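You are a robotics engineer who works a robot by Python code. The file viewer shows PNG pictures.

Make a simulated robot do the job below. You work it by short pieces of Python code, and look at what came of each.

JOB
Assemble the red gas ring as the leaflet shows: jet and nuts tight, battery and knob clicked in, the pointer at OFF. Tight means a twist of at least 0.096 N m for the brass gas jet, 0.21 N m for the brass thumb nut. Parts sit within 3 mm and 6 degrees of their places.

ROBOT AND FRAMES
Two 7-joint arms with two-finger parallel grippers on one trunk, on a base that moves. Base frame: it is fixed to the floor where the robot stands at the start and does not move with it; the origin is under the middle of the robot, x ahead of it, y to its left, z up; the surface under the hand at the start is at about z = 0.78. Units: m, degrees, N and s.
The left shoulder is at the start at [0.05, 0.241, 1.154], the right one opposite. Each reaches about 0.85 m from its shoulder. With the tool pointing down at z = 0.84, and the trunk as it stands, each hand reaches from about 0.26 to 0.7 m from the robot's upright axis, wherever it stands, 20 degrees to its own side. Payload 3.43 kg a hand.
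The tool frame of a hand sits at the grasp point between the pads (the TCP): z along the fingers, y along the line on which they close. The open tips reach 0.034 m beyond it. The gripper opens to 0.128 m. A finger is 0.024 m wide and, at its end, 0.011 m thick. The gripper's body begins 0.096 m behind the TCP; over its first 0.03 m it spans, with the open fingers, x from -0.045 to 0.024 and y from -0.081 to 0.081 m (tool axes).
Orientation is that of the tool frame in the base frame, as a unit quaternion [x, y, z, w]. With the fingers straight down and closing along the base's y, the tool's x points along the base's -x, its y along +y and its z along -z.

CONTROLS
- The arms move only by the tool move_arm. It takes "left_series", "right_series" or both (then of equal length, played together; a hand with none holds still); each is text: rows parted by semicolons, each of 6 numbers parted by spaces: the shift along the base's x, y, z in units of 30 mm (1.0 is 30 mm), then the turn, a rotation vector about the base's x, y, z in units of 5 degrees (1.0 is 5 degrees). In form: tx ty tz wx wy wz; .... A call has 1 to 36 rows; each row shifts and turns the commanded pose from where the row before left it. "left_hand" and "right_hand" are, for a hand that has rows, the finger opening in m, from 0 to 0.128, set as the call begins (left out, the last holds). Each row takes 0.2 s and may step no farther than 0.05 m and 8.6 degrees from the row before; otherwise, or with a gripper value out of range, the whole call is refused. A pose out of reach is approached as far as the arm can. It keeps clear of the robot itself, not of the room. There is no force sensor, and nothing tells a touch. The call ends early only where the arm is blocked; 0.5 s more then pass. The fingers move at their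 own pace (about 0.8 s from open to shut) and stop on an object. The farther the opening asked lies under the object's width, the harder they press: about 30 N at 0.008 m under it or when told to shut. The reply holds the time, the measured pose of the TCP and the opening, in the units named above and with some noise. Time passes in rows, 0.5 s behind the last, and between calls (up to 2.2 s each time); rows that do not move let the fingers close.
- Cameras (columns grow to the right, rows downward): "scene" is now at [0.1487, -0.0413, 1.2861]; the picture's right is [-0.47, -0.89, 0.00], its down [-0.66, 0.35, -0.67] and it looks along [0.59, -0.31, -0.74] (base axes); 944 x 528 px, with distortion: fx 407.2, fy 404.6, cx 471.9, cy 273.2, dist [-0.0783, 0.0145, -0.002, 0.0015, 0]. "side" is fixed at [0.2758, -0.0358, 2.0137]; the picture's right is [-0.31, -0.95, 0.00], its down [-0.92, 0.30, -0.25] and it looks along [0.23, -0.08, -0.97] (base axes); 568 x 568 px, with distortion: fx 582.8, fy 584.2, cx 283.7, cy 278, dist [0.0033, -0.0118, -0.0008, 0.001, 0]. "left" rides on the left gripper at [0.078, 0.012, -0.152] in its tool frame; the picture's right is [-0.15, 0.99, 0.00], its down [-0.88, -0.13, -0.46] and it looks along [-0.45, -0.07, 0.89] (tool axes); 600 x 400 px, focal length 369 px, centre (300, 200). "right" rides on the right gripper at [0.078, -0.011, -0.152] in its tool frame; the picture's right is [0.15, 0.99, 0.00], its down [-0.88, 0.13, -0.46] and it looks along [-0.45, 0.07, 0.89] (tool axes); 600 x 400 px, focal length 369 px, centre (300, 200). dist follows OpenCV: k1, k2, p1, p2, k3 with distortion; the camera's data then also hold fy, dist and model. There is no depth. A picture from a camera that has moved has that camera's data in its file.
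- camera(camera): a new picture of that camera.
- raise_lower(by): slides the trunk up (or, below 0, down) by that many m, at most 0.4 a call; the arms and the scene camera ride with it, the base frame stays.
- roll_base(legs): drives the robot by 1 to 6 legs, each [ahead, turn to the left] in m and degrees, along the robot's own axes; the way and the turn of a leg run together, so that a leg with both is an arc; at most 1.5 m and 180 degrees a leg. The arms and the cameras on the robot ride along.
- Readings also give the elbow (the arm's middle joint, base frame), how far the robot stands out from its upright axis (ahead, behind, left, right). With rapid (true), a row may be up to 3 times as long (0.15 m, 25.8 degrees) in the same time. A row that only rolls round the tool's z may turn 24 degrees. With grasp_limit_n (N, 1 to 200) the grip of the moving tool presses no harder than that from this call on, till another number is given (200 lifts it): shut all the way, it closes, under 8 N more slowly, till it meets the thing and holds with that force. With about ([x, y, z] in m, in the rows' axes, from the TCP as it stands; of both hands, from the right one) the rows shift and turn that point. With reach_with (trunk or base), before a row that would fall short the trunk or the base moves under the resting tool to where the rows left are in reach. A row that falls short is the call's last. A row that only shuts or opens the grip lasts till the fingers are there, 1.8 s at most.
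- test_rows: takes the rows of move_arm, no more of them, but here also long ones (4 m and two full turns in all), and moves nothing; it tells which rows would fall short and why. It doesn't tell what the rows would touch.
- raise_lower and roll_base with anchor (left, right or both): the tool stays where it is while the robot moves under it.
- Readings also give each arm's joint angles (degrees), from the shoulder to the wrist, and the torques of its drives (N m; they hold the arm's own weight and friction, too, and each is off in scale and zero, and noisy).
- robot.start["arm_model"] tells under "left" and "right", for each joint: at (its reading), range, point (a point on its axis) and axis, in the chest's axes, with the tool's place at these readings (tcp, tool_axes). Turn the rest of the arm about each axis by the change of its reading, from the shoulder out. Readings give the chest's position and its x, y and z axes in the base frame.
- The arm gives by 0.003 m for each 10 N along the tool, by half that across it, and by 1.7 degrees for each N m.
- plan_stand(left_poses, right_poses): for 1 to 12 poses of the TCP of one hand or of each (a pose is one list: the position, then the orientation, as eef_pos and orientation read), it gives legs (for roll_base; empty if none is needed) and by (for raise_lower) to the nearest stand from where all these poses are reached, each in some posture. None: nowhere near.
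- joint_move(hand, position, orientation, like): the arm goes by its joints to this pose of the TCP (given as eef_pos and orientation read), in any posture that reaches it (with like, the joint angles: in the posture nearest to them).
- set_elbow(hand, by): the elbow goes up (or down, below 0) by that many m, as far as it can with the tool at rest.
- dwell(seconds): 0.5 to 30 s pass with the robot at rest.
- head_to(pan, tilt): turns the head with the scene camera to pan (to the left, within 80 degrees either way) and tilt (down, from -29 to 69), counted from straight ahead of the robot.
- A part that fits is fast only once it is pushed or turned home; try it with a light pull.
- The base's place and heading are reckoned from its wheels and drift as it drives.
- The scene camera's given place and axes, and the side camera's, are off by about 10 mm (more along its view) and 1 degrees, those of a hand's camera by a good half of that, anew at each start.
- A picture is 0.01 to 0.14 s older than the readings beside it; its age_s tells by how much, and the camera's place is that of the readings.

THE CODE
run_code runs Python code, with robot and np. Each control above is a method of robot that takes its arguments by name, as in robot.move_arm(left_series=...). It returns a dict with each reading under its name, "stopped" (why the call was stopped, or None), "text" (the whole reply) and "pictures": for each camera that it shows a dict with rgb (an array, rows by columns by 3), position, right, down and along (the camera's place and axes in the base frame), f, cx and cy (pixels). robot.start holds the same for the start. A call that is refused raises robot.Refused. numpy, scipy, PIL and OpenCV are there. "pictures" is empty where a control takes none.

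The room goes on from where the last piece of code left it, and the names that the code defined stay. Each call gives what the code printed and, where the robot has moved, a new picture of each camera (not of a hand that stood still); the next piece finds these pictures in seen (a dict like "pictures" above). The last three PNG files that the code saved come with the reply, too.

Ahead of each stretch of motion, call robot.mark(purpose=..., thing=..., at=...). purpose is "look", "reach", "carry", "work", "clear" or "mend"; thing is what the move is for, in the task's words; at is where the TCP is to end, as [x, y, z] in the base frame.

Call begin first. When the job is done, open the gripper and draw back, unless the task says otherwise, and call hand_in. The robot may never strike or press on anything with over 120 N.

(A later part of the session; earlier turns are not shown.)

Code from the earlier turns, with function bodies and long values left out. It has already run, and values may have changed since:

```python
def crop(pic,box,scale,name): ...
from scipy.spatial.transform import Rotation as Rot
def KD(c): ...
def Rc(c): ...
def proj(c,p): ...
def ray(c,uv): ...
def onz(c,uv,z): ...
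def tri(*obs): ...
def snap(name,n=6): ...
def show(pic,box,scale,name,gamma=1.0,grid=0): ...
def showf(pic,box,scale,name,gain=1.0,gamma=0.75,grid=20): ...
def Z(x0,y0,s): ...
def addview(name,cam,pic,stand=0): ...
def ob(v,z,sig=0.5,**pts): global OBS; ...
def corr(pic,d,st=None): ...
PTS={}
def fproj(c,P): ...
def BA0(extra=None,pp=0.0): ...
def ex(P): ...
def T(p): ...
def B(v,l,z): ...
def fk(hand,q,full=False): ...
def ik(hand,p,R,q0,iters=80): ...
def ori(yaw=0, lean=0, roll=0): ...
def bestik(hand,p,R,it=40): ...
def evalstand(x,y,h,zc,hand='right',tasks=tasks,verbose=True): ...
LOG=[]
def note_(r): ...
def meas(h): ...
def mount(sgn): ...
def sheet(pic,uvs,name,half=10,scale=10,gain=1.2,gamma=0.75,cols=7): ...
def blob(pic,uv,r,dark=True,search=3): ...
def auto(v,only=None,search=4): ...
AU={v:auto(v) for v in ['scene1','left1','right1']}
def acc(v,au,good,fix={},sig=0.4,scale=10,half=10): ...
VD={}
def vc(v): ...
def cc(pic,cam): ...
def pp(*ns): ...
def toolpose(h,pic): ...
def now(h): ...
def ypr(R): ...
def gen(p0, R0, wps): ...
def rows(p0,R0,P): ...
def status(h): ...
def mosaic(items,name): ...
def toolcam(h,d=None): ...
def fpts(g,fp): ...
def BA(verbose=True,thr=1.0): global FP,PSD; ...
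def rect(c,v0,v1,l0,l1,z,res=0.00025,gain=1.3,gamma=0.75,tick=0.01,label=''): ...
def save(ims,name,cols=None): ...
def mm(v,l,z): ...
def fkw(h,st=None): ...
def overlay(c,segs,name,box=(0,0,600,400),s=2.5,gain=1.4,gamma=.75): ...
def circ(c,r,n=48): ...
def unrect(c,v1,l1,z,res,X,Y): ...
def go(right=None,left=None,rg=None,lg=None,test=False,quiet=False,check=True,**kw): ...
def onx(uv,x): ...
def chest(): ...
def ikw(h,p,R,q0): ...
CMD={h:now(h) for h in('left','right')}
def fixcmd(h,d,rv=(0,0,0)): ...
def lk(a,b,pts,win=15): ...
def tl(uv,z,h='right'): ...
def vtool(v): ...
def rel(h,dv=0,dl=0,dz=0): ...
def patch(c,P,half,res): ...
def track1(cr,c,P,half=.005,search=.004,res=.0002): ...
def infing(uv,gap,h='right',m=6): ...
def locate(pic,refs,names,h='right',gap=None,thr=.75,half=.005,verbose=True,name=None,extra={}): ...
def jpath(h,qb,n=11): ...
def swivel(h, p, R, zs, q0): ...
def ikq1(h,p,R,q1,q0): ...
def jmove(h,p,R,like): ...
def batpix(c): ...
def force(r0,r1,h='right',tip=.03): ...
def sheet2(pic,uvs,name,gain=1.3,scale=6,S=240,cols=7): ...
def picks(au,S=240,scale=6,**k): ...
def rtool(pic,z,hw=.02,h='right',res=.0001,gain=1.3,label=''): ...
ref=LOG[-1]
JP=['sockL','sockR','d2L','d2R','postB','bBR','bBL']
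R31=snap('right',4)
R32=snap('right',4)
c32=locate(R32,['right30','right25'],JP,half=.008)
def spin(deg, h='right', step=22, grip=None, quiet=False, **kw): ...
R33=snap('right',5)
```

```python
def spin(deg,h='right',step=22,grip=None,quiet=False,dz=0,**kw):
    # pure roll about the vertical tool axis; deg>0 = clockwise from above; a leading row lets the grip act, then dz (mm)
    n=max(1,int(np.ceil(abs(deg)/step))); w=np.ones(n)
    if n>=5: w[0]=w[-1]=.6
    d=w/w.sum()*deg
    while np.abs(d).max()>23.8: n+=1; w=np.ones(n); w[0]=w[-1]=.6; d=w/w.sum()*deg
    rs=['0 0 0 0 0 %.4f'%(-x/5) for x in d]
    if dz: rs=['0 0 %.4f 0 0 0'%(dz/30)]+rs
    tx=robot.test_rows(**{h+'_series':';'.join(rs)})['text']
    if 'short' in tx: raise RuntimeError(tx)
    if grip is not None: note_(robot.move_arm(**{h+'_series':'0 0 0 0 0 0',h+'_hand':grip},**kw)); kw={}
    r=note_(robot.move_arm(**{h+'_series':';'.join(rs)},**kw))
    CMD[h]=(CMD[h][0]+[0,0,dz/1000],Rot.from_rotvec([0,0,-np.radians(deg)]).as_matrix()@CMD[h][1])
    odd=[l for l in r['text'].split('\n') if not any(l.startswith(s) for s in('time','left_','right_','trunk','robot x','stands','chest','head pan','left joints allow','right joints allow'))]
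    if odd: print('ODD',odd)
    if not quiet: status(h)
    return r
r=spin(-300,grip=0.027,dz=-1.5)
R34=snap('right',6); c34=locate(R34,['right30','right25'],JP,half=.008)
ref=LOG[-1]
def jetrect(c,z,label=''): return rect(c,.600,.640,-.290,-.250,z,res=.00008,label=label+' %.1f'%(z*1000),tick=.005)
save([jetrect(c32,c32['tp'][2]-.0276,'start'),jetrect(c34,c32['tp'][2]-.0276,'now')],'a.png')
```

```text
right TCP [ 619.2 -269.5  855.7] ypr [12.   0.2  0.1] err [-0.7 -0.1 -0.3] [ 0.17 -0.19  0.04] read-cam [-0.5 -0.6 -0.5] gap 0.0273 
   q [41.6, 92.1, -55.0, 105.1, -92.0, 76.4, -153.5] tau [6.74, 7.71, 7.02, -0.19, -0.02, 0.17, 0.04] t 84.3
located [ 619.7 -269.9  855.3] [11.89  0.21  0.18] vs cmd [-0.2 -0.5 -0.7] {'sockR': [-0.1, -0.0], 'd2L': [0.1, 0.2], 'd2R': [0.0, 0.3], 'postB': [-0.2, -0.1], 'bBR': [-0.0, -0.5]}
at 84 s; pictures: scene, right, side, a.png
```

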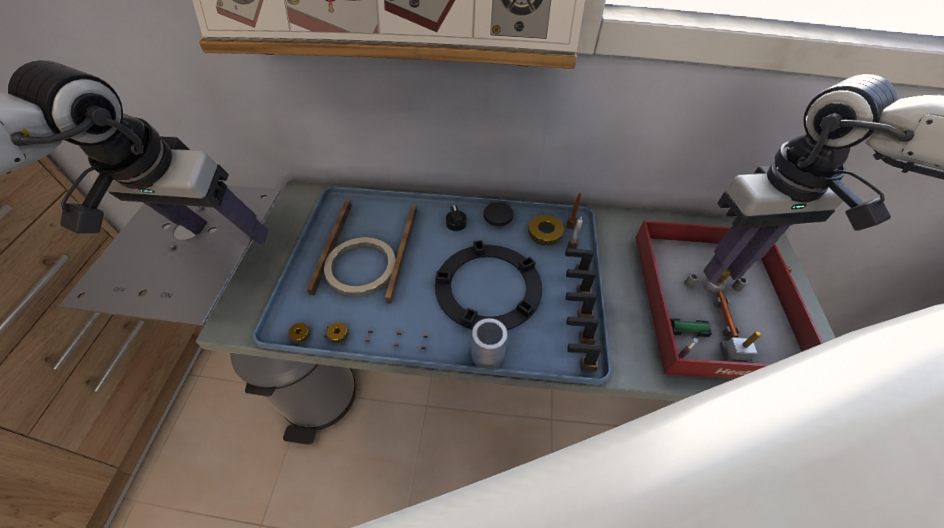

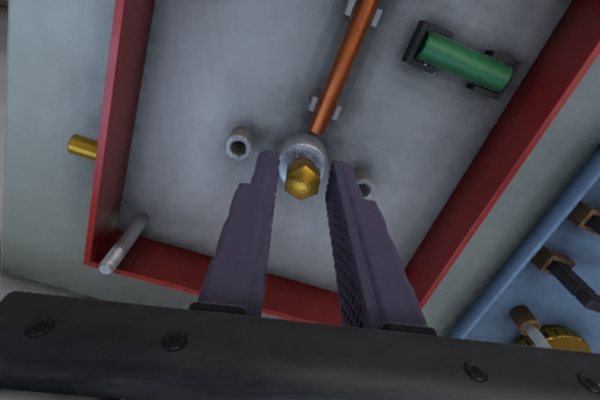

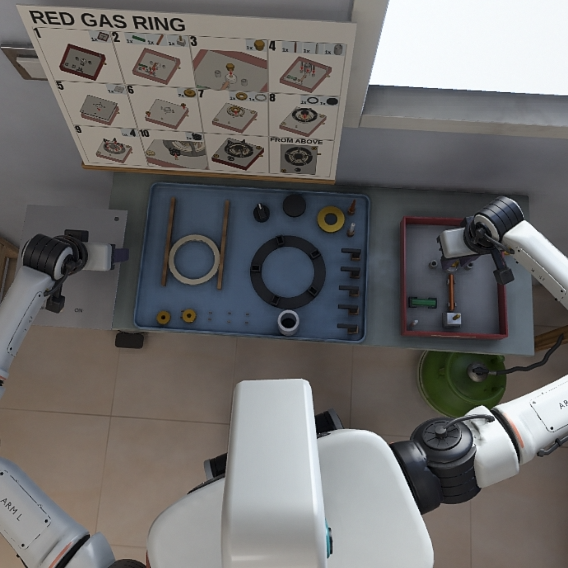

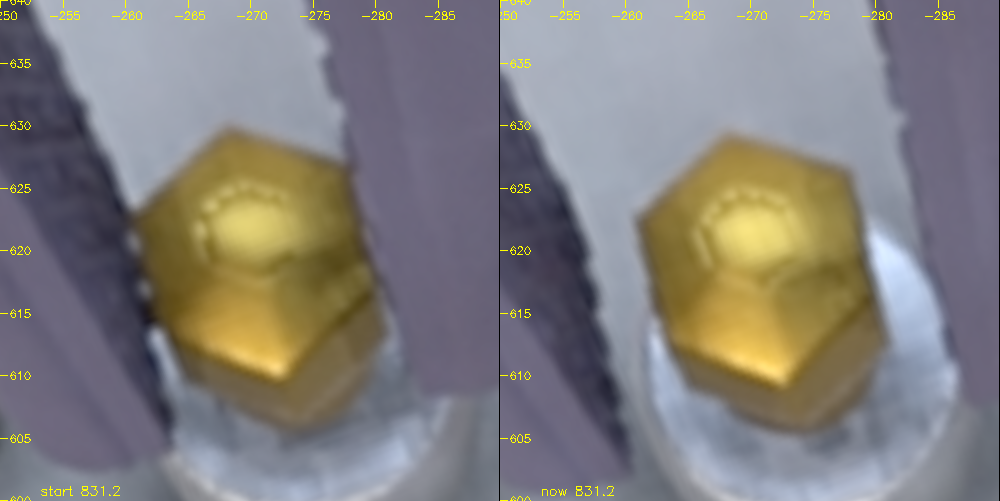

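```python
addview('right34','right',R34,1); VD['right34']=np.zeros(6)
ZJ0=c32['tp'][2]-.0276-.0012
def jeth(c):
    P=np.array([PTS['stud'][0],PTS['stud'][1],ZJ0]); u,s=track1(c34,c,P,half=.011,search=.004,res=.0002)
    if u is None: return None
    d=ray(c,u); t=((P-c['position'])[:2]@d[:2])/(d[:2]@d[:2]); return round((c['position']+d*t)[2]*1000,2),round(float(s),2)
r=spin(300,grip=0.0,dz=-0.7,grasp_limit_n=9); print(force(ref,LOG[-1]))
R35=snap('right',4); save([rtool(R35,.0255,res=.00006)],'a.png')
```

```text
right TCP [ 620.2 -271.   853.5] ypr [72.1 -0.2  0. ] err [ 0.3 -1.6 -1.8] [-0.17  0.09  0.09] read-cam [-2.4  0.2  1.9] gap 0.0204 
   q [35.5, 91.8, -49.1, 104.8, -92.2, 76.6, 146.5] tau [6.73, 7.83, 7.45, -0.06, 0.09, -0.16, 0.07] t 88.9
[-0.5 -0.6 -0.3]
at 89 s; pictures: scene, right, side, a.png
```

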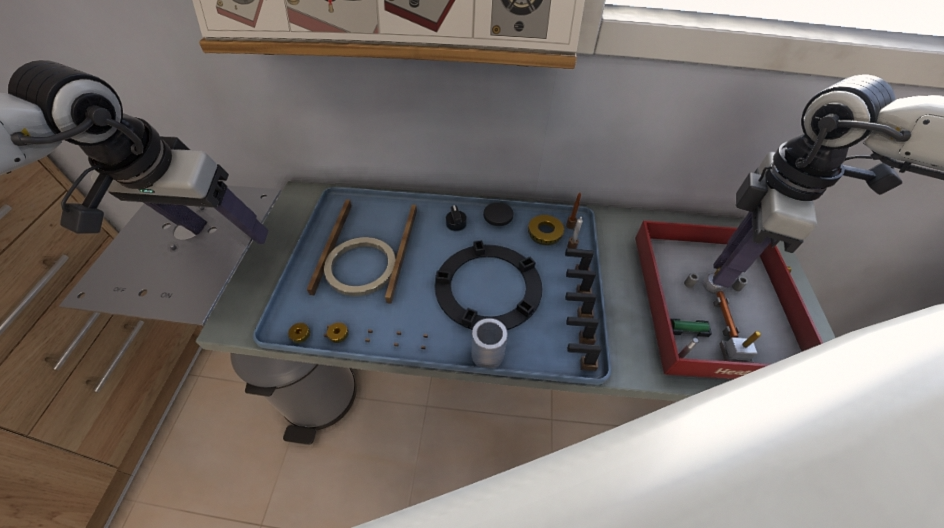

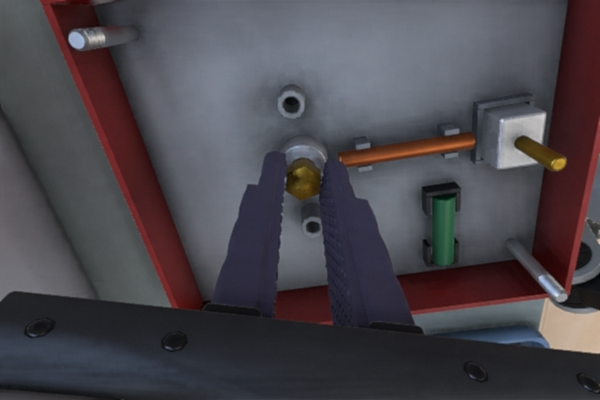

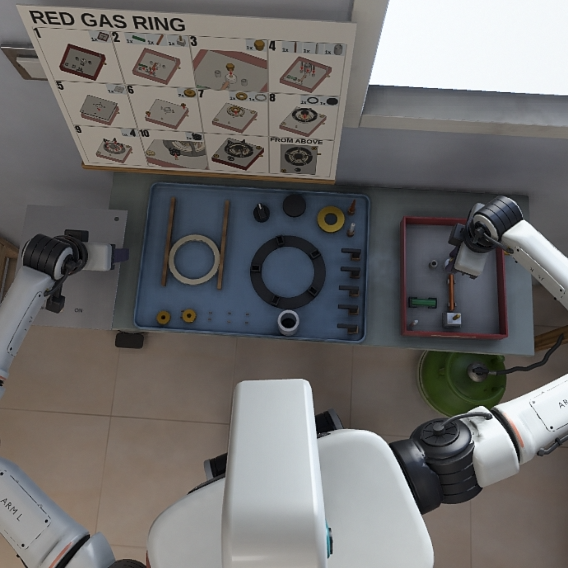

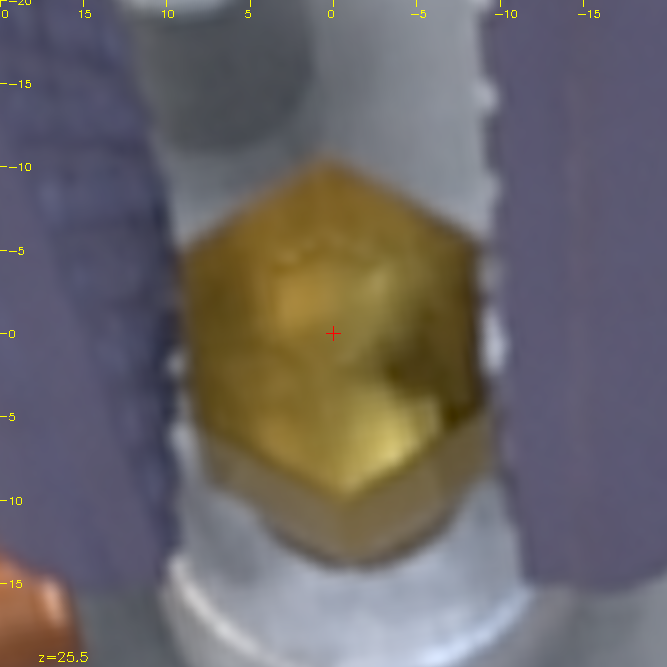

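```python
r=spin(-300,grip=0.027,dz=-0.6,quiet=True)
R36=snap('right',5); c36=locate(R36,['right30','right25'],JP,half=.008); print('jet top',jeth(c34),jeth(c36))
r=spin(300,grip=0.0,dz=-0.7); print(force(ref,LOG[-1]))
R37=snap('right',4); save([rtool(R36,.0255,res=.00006),rtool(R37,.0255,res=.00006)],'a.png')
```

```text
located [ 619.8 -269.8  853.8] [12.18 -0.02  0.22] vs cmd [-0.1 -0.4 -0.9] {'sockR': [-0.0, -0.0], 'd2L': [0.1, 0.1], 'd2R': [0.1, 0.3], 'postB': [-0.2, -0.0], 'bBR': [0.0, -0.4]}
jet top (np.float64(830.03), 1.0) (np.float64(829.05), 0.99)
right TCP [ 619. -270.  853.] ypr [72.   0.1  0.2] err [-0.9 -0.6 -1. ] [0.17 0.18 0.02] read-cam [-0.2  0.5 -0.3] gap 0.0202 
   q [26.5, 92.2, -40.8, 104.7, -91.5, 75.7, 146.3] tau [8.15, 9.7, 7.68, 0.08, 0.0, -0.09, -0.03] t 97.8
[-0.   0.4 -4.5]
at 98 s; pictures: scene, side, a.png
```

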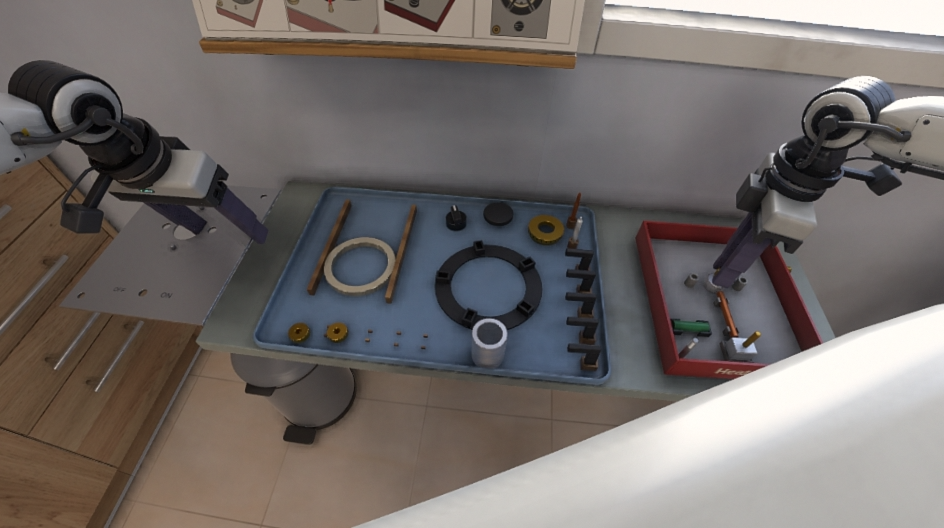

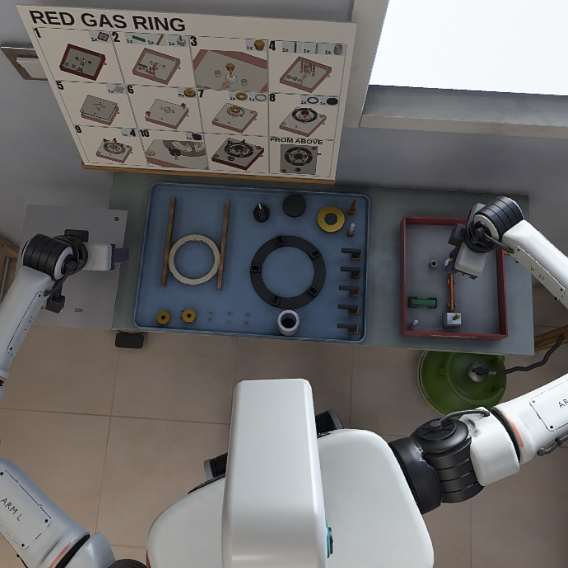

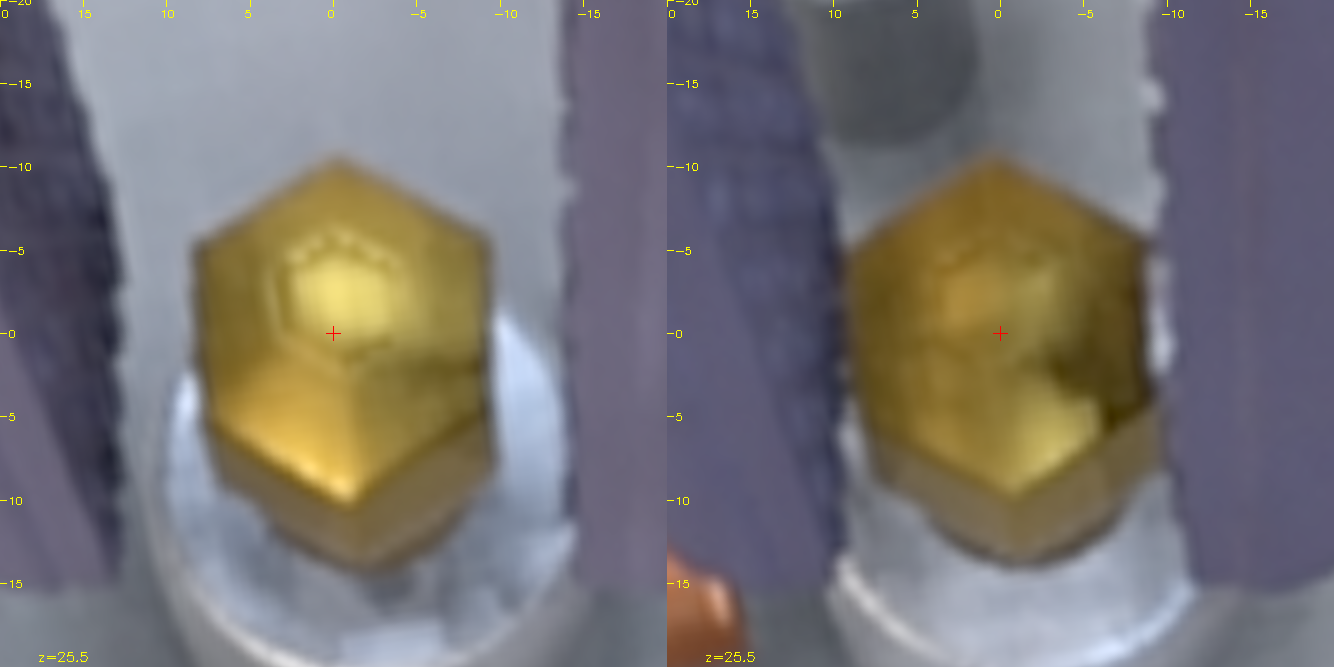

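```python
r=spin(-300,grip=0.027,dz=-0.5,quiet=True)
R38=snap('right',5); c38=locate(R38,['right30','right25'],JP,half=.008); print('jet top',jeth(c38))
r=spin(300,grip=0.0,dz=-0.7); print(force(ref,LOG[-1]))
R39=snap('right',4); save([rtool(R38,.025,res=.00006),rtool(R39,.025,res=.00006)],'a.png')
```

```text
located [ 619.7 -269.5  852. ] [11.87  0.03  0.25] vs cmd [-0.2 -0.1 -1.5] {'sockR': [0.2, -0.3], 'd2L': [-0.0, 0.5], 'd2R': [0.1, 0.1], 'postB': [-0.3, -0.0], 'bBR': [-0.0, -0.4]}
jet top (np.float64(828.64), 0.98)
right TCP [ 618.9 -271.5  850.7] ypr [71.6  0.1 -0.1] err [-1.  -2.1 -2.1] [ 0.04 -0.15 -0.39] read-cam [-0.3  1.2  1.3] gap 0.0205 
   q [20.6, 92.8, -35.7, 105.0, -91.4, 74.5, 146.8] tau [6.36, 9.63, 6.34, 0.64, 0.29, 0.56, 0.09] t 107.0
[ 2.9  1.2 -3. ]
at 107 s; pictures: scene, side, a.png
```

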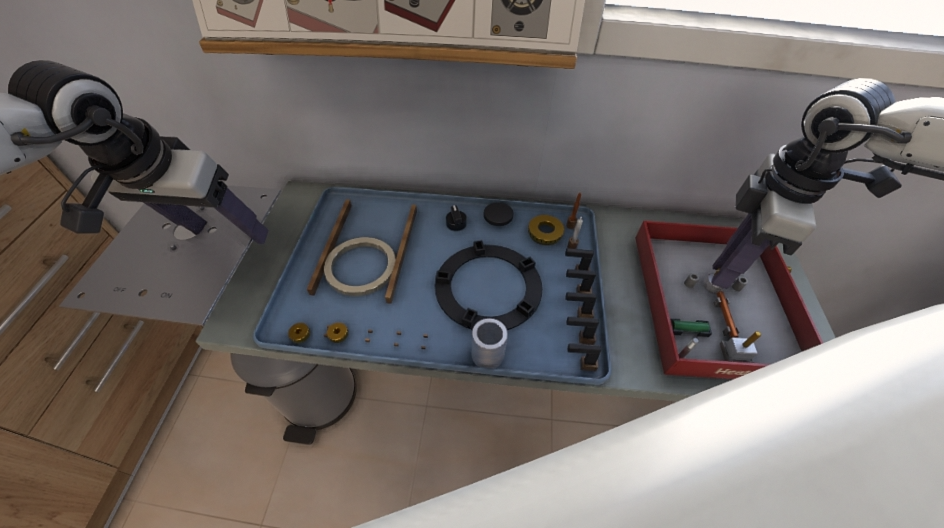

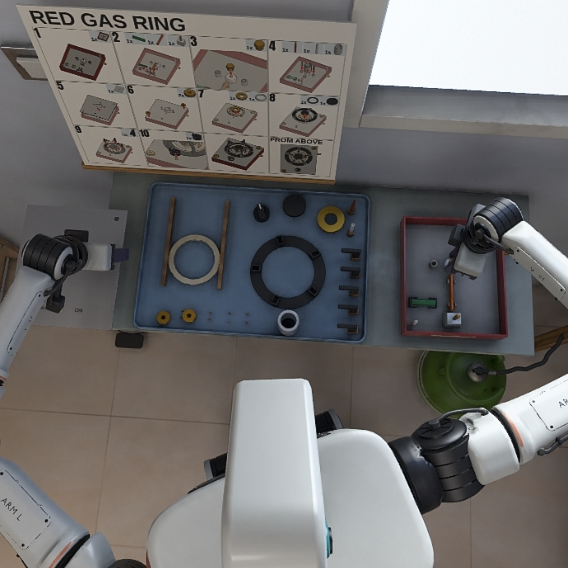

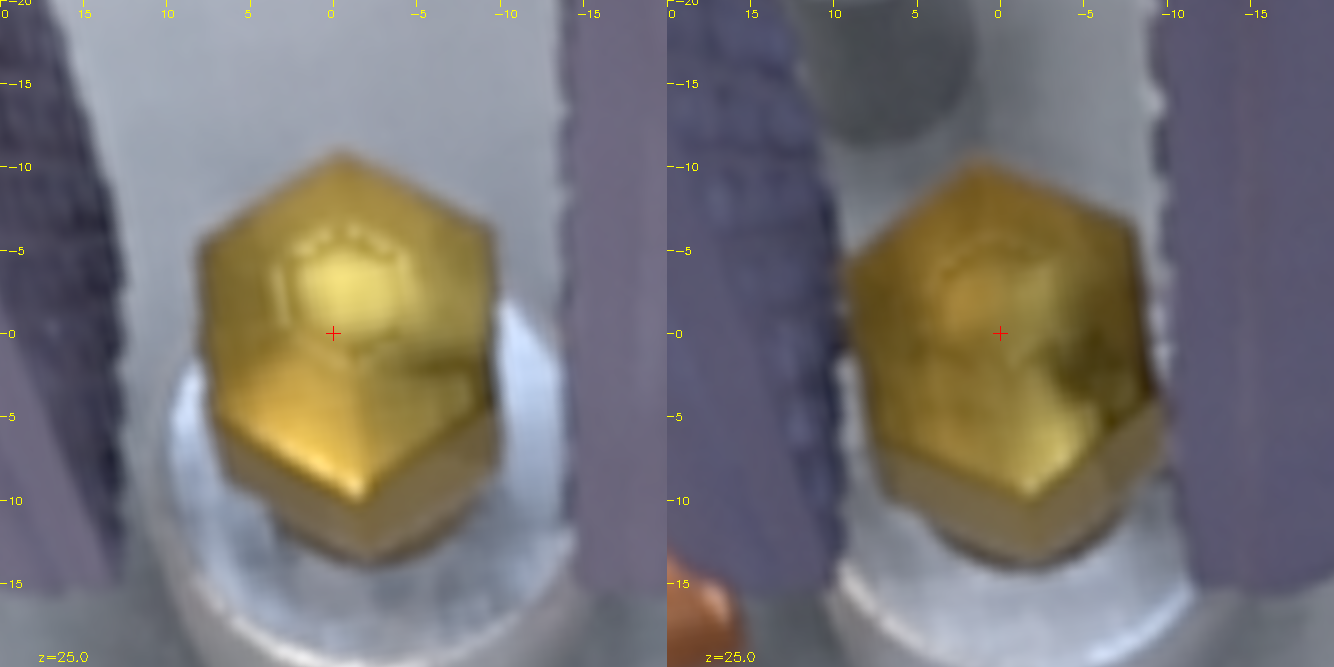

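```python
r=spin(20,step=10); print(force(ref,LOG[-1]))
R40=snap('right',4); save([rtool(R39,.025,res=.00006),rtool(R40,.025,res=.00006)],'a.png')
```

```text
right TCP [ 620.8 -270.   851.2] ypr [52.1  0.2 -0.2] err [ 0.9 -0.6 -1.6] [-0.02 -0.3   0.11] read-cam [-1.9 -0.1  0.8] gap 0.0207 
   q [20.5, 92.7, -35.6, 105.2, -91.7, 74.6, 166.8] tau [6.5, 10.81, 6.63, 1.06, 0.51, 0.52, 0.1] t 107.7
[ 3.8  1.3 -5.6]
at 108 s; pictures: scene, right, side, a.png
```

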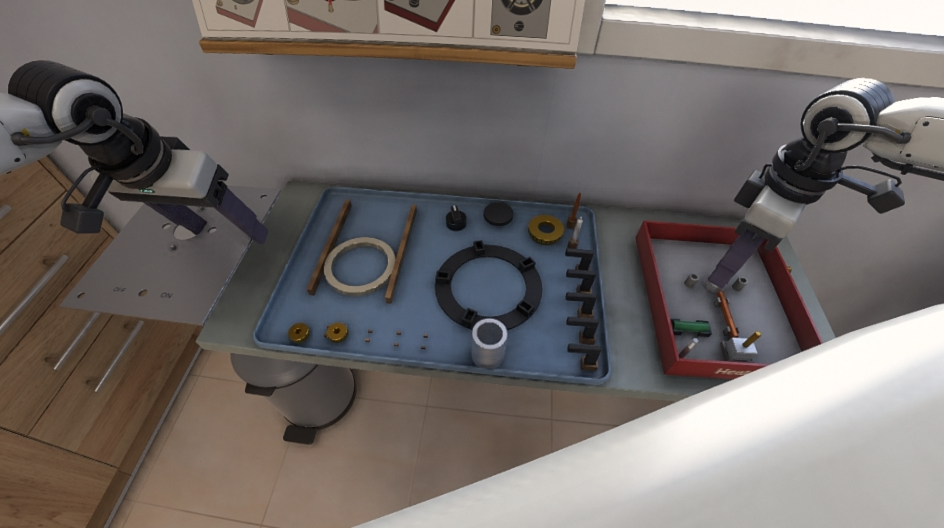

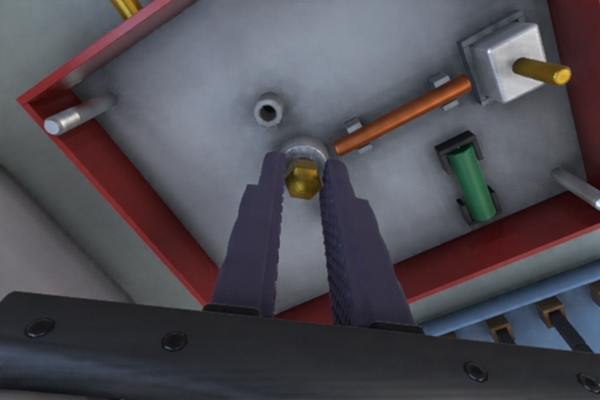

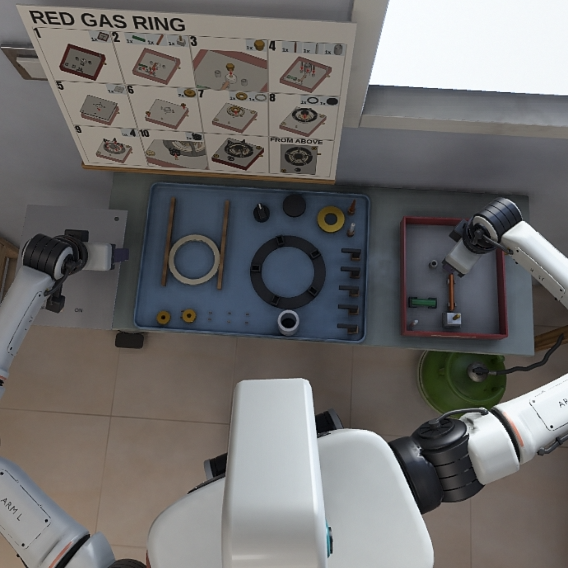

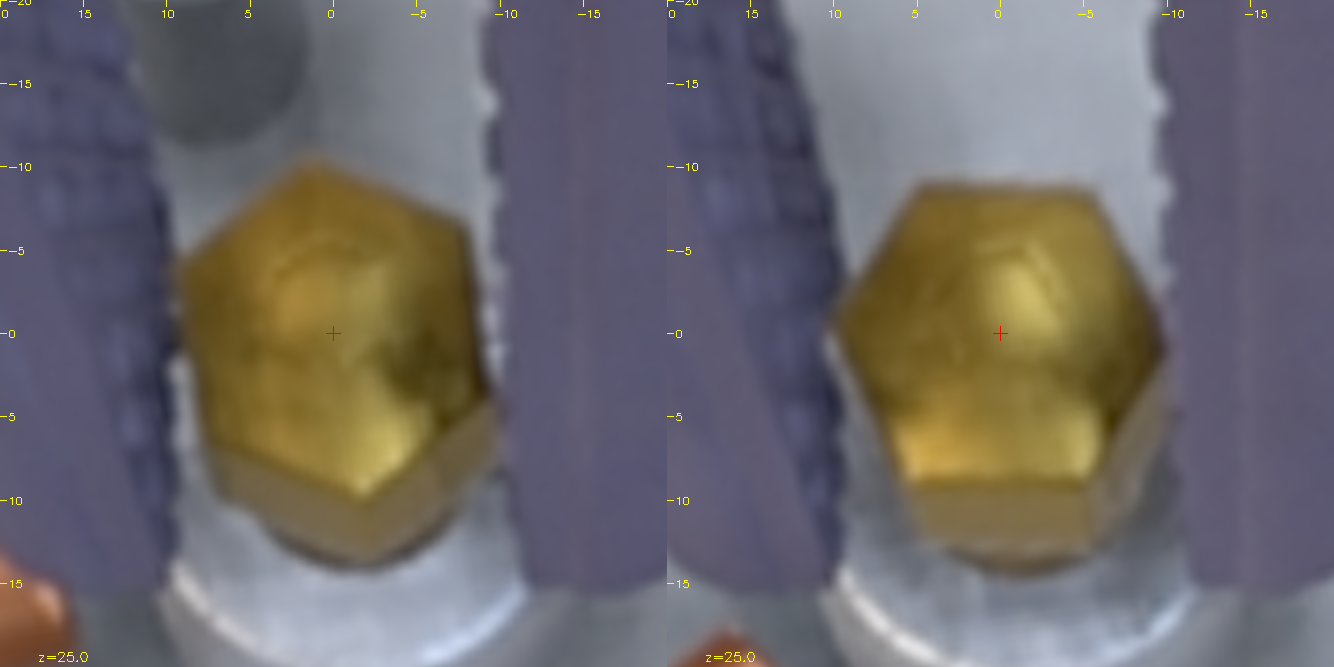

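```python
def tau7(n=4,h='right'):
    v=[LOG[-1][h+'_joint torques'][6]]
    for i in range(n-1): v.append(note_(robot.dwell(seconds=.5))[h+'_joint torques'][6])
    print('tau7',v,round(np.mean(v),3)); return np.mean(v)
r=spin(-320,grip=0.027,dz=0,quiet=False)
R41=snap('right',5); c41=locate(R41,['right30','right25'],JP,half=.008); print('jet top',jeth(c41))
print([r['right_joint torques'][6] for r in LOG[-14:]])
r=spin(15,step=5,grip=0.0,grasp_limit_n=20); tau7(2)
R42=snap('right',4); save([rtool(R41,.0245,res=.00006),rtool(R42,.0245,res=.00006)],'a.png')
```

```text
right TCP [ 620.1 -269.2  850.7] ypr [12.2  0.1  0.1] err [ 0.2  0.2 -2.1] [ 0.09 -0.05  0.22] read-cam [-1.1 -0.6  1. ] gap 0.0275 
   q [18.1, 92.6, -33.1, 104.9, -91.5, 74.8, -153.5] tau [6.61, 9.95, 7.03, 0.07, -0.07, 0.17, 0.11] t 111.6
located [ 620.1 -269.6  851.1] [12.1   0.07  0.11] vs cmd [ 0.2 -0.2 -1.7] {'sockR': [0.0, -0.2], 'd2L': [0.1, 0.2], 'd2R': [0.1, 0.2], 'postB': [-0.3, 0.1], 'bBR': [0.0, -0.5]}
jet top (np.float64(827.82), 0.94)
[0.04, 0.06, 0.07, 0.0, 0.09, 0.01, -0.03, 0.03, 0.05, 0.1, 0.09, 0.1, 0.02, 0.11]
right TCP [ 619.7 -269.5  851.7] ypr [-2.6  0.1 -0.3] err [-0.2 -0.1 -1.1] [-0.29 -0.12  0.37] read-cam [-1.9 -1.5 -0.7] gap 0.0199 
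   q [18.0, 92.6, -33.0, 105.1, -91.8, 75.0, -138.4] tau [8.01, 10.43, 7.64, -0.07, 0.08, -0.05, 0.27] t 113.8
tau7 [0.27, 0.11] 0.19
at 114 s; pictures: scene, right, side, a.png
```

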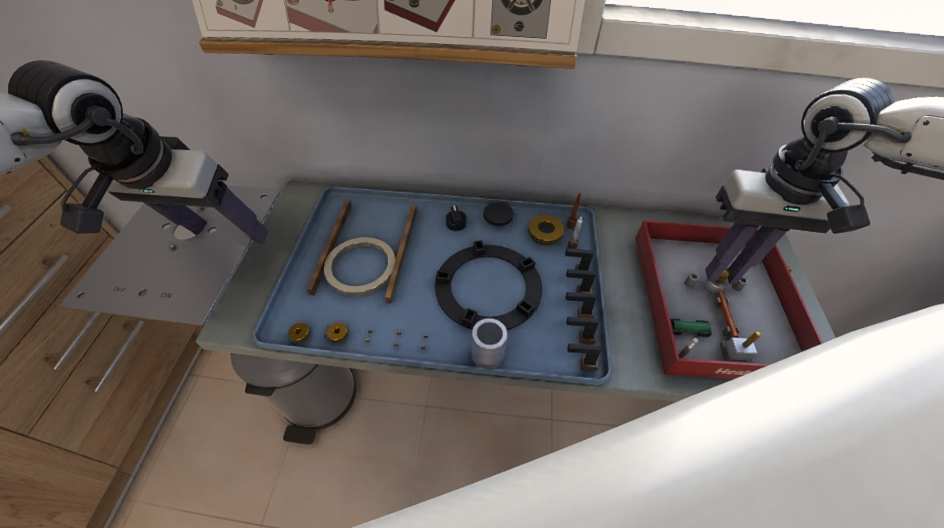

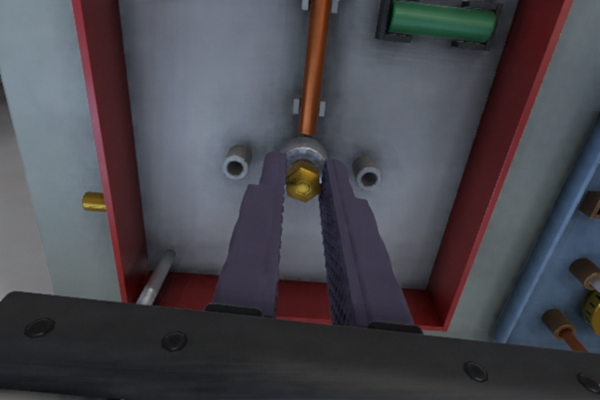

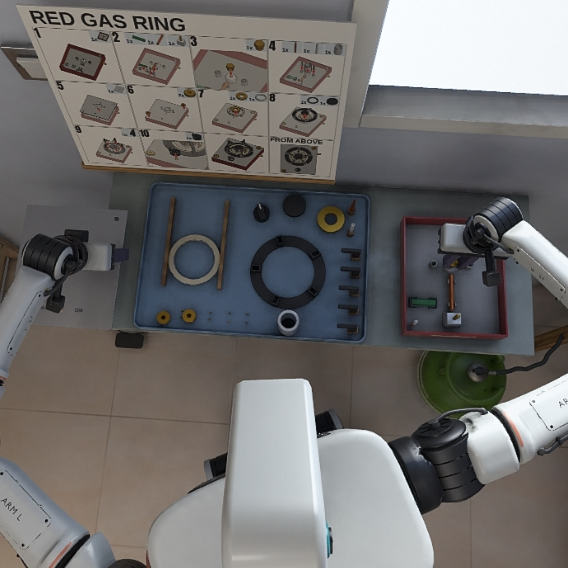

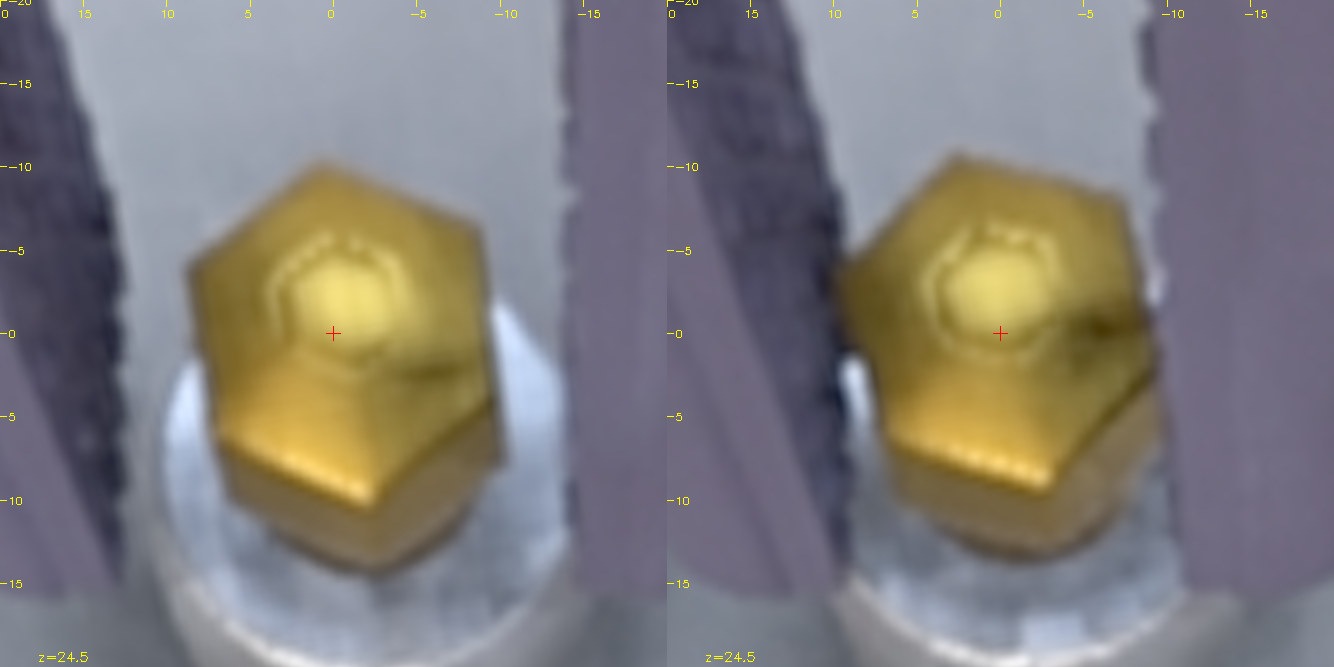

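```python
r=spin(10,step=5,grip=0.0,grasp_limit_n=24); tau7(3)
R43=snap('right',4); save([rtool(R42,.0245,res=.00006),rtool(R43,.0245,res=.00006)],'a.png')
c43=locate(R43,['right30','right25'],JP,half=.008)
SC8=snap('scene',8); SD8=snap('side',8)
AU['scene8']=auto('scene7',['nut1','nut2','sockL','postF','ign'])
save([rect(c,.665,.765,-.10,.03,.8453,res=.00025,label=n) for n,c in[('r25',vc('right25')),('r1',vc('right1')),('left1',vc('left1')),('scene',cc(SC8,'scene')),('side',cc(SD8,'side')),('scene0',vc('scene0'))]],'b.png',3)
```

```text
right TCP [ 620.  -269.3  851.2] ypr [-12.9  -0.   -0.2] err [ 0.1  0.1 -1.6] [-0.17  0.04  0.13] read-cam [-1.4 -1.1  0.1] gap 0.02 
   q [18.1, 92.3, -32.8, 104.7, -91.8, 75.4, -128.5] tau [8.39, 10.06, 8.78, 0.38, 0.36, -0.69, 0.24] t 116.6
tau7 [0.24, 0.19, 0.19] 0.207
located [ 620.7 -270.1  850.7] [-12.98  -0.01  -0.16] vs cmd [ 0.8 -0.7 -2.1] {'sockL': [-0.2, 0.1], 'sockR': [-0.2, -0.3], 'd2L': [0.2, 0.0], 'd2R': [0.2, 0.1], 'bBL': [-0.0, -0.0]}
at 118 s; pictures: scene, right, side, a.png, b.png
```

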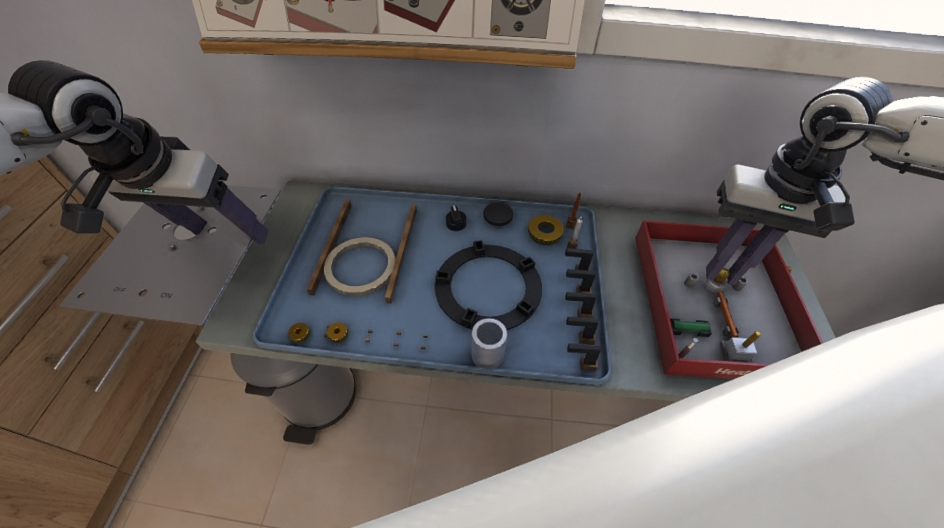

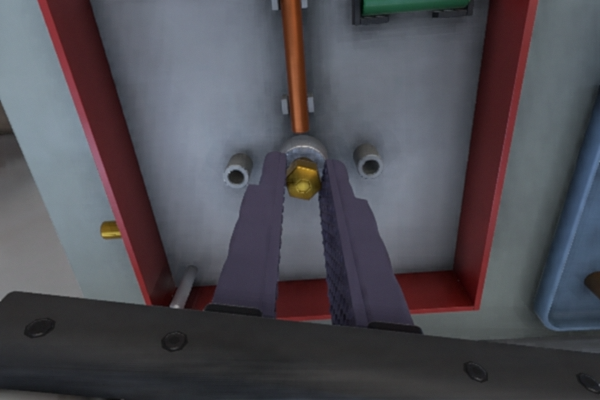

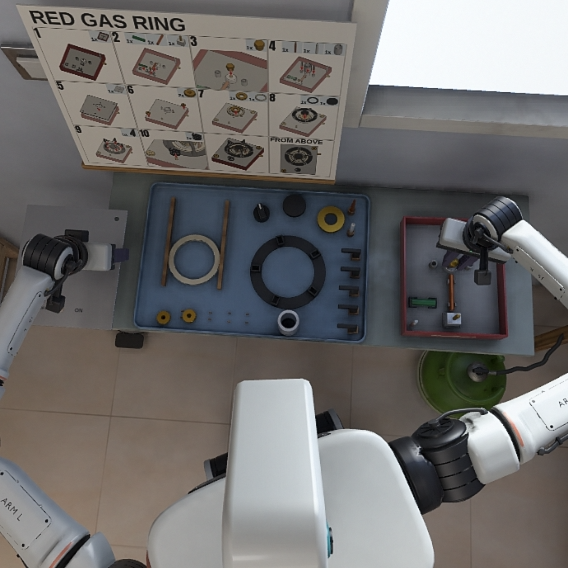

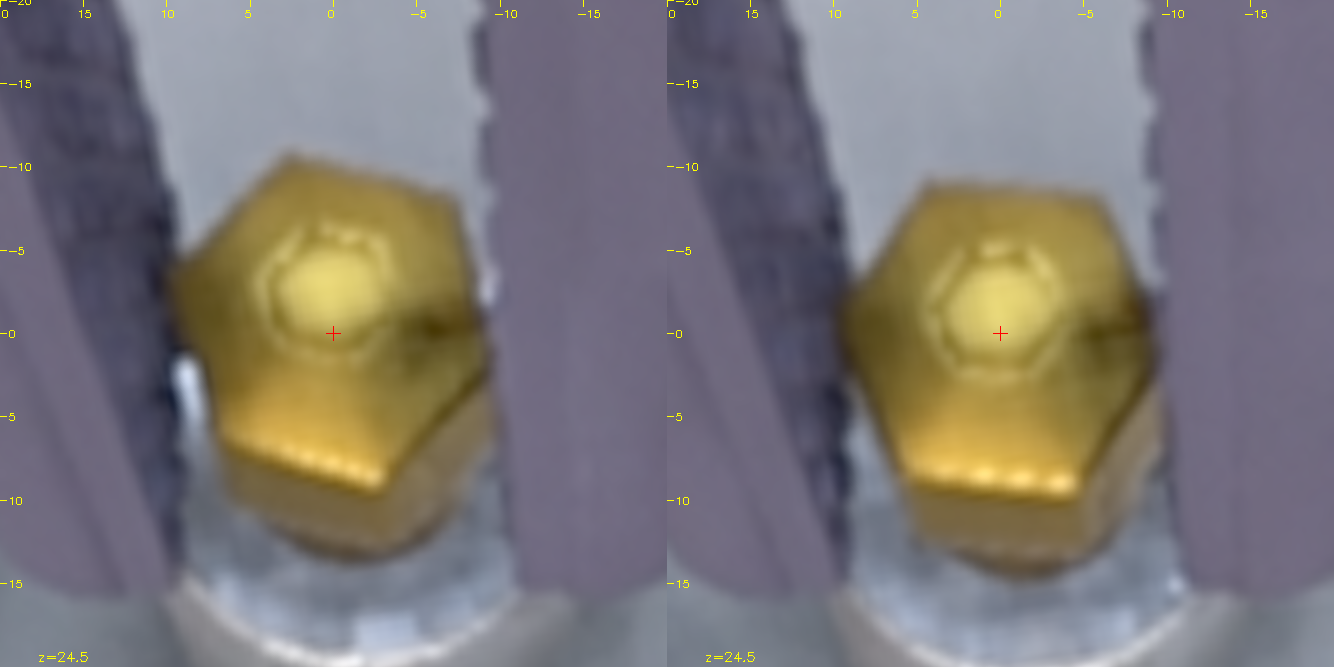

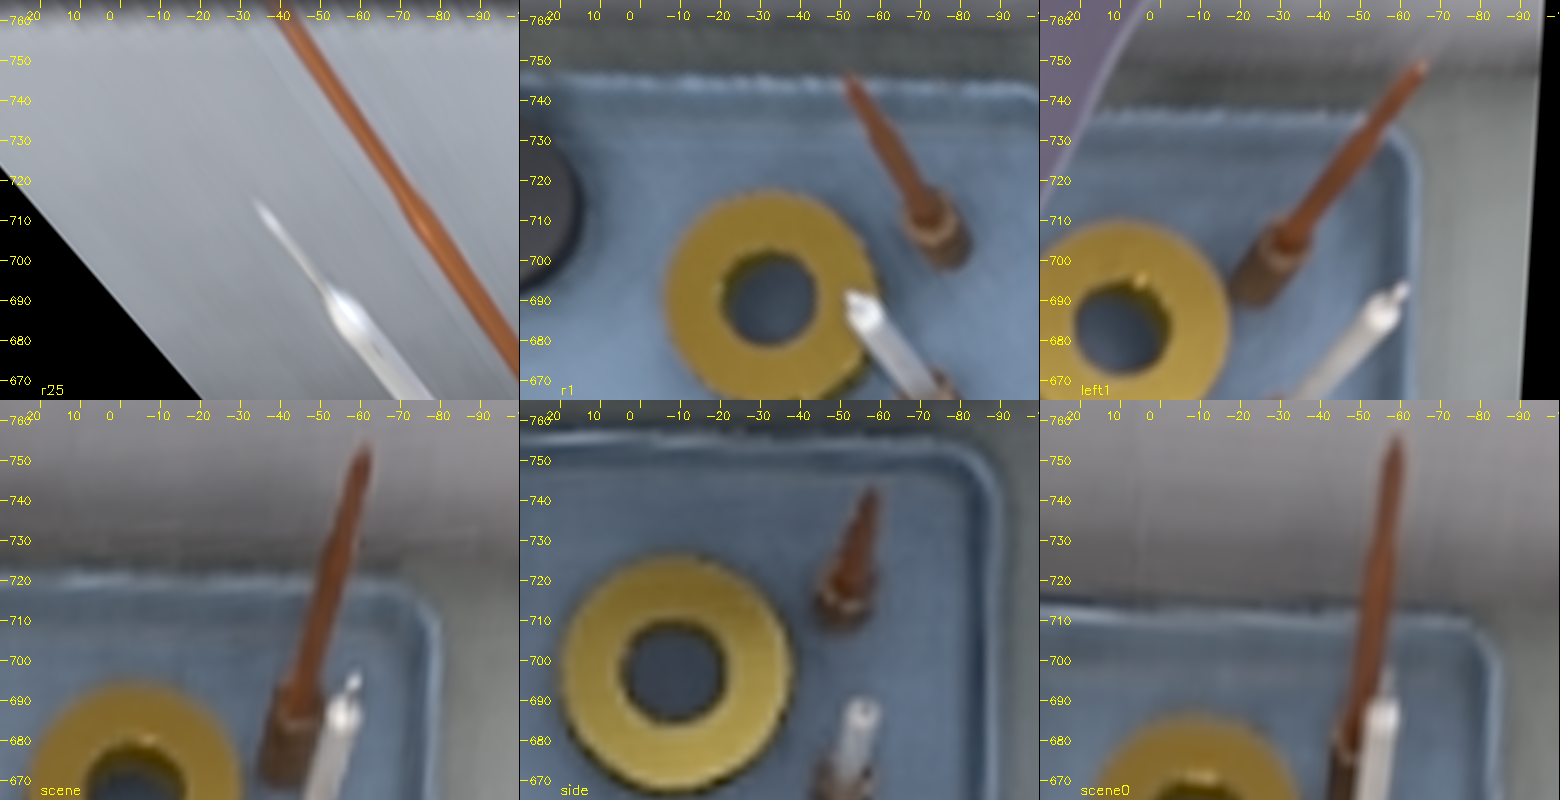

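```python
robot.mark(purpose='clear',thing='brass gas jet',at=mm(622,-268,895).tolist())
r=go(right=[('wait',1)],rg=0.026,quiet=True)
fixcmd('right',(0.2,-0.3,-1.2))
Rr=ori(0,18); tipc=np.array([0,0,.034])
ptc=mm(738,-57,816)-Rr@np.array([-.004,0,.034]); print(T(ptc))
w=[(rel('right',0,0,20),None,.012),(mm(630,-250,902),ori(-8,4),.03),(mm(690,-90,910),ori(0,16),.04),(ptc-Rr[:,2]*.045,Rr,.022)]
go(right=w,test=True)
robot.mark(purpose='reach',thing='copper thermocouple',at=ptc.tolist())
r=go(right=w)
R44=snap('right',6); showf(R44,(200,20,480,260),4.5,'a.png',1.5)
```

```text
[ 0.7237 -0.057   0.8471]
11 rows every row is in reach
right TCP [709.6 -57.  889.3] ypr [ 0.  17.9 -0. ] err [-0.2  0.  -0.6] [-0.03  0.12  0.01] read-cam [-2.4  1.8  1.4] gap 0.0259 
   q [48.8, 51.1, -42.3, 102.3, -128.1, 98.3, -121.6] tau [11.84, 3.93, 6.89, 2.79, -0.17, -0.16, 0.09] t 121.5
at 122 s; pictures: scene, right, side, a.png
```

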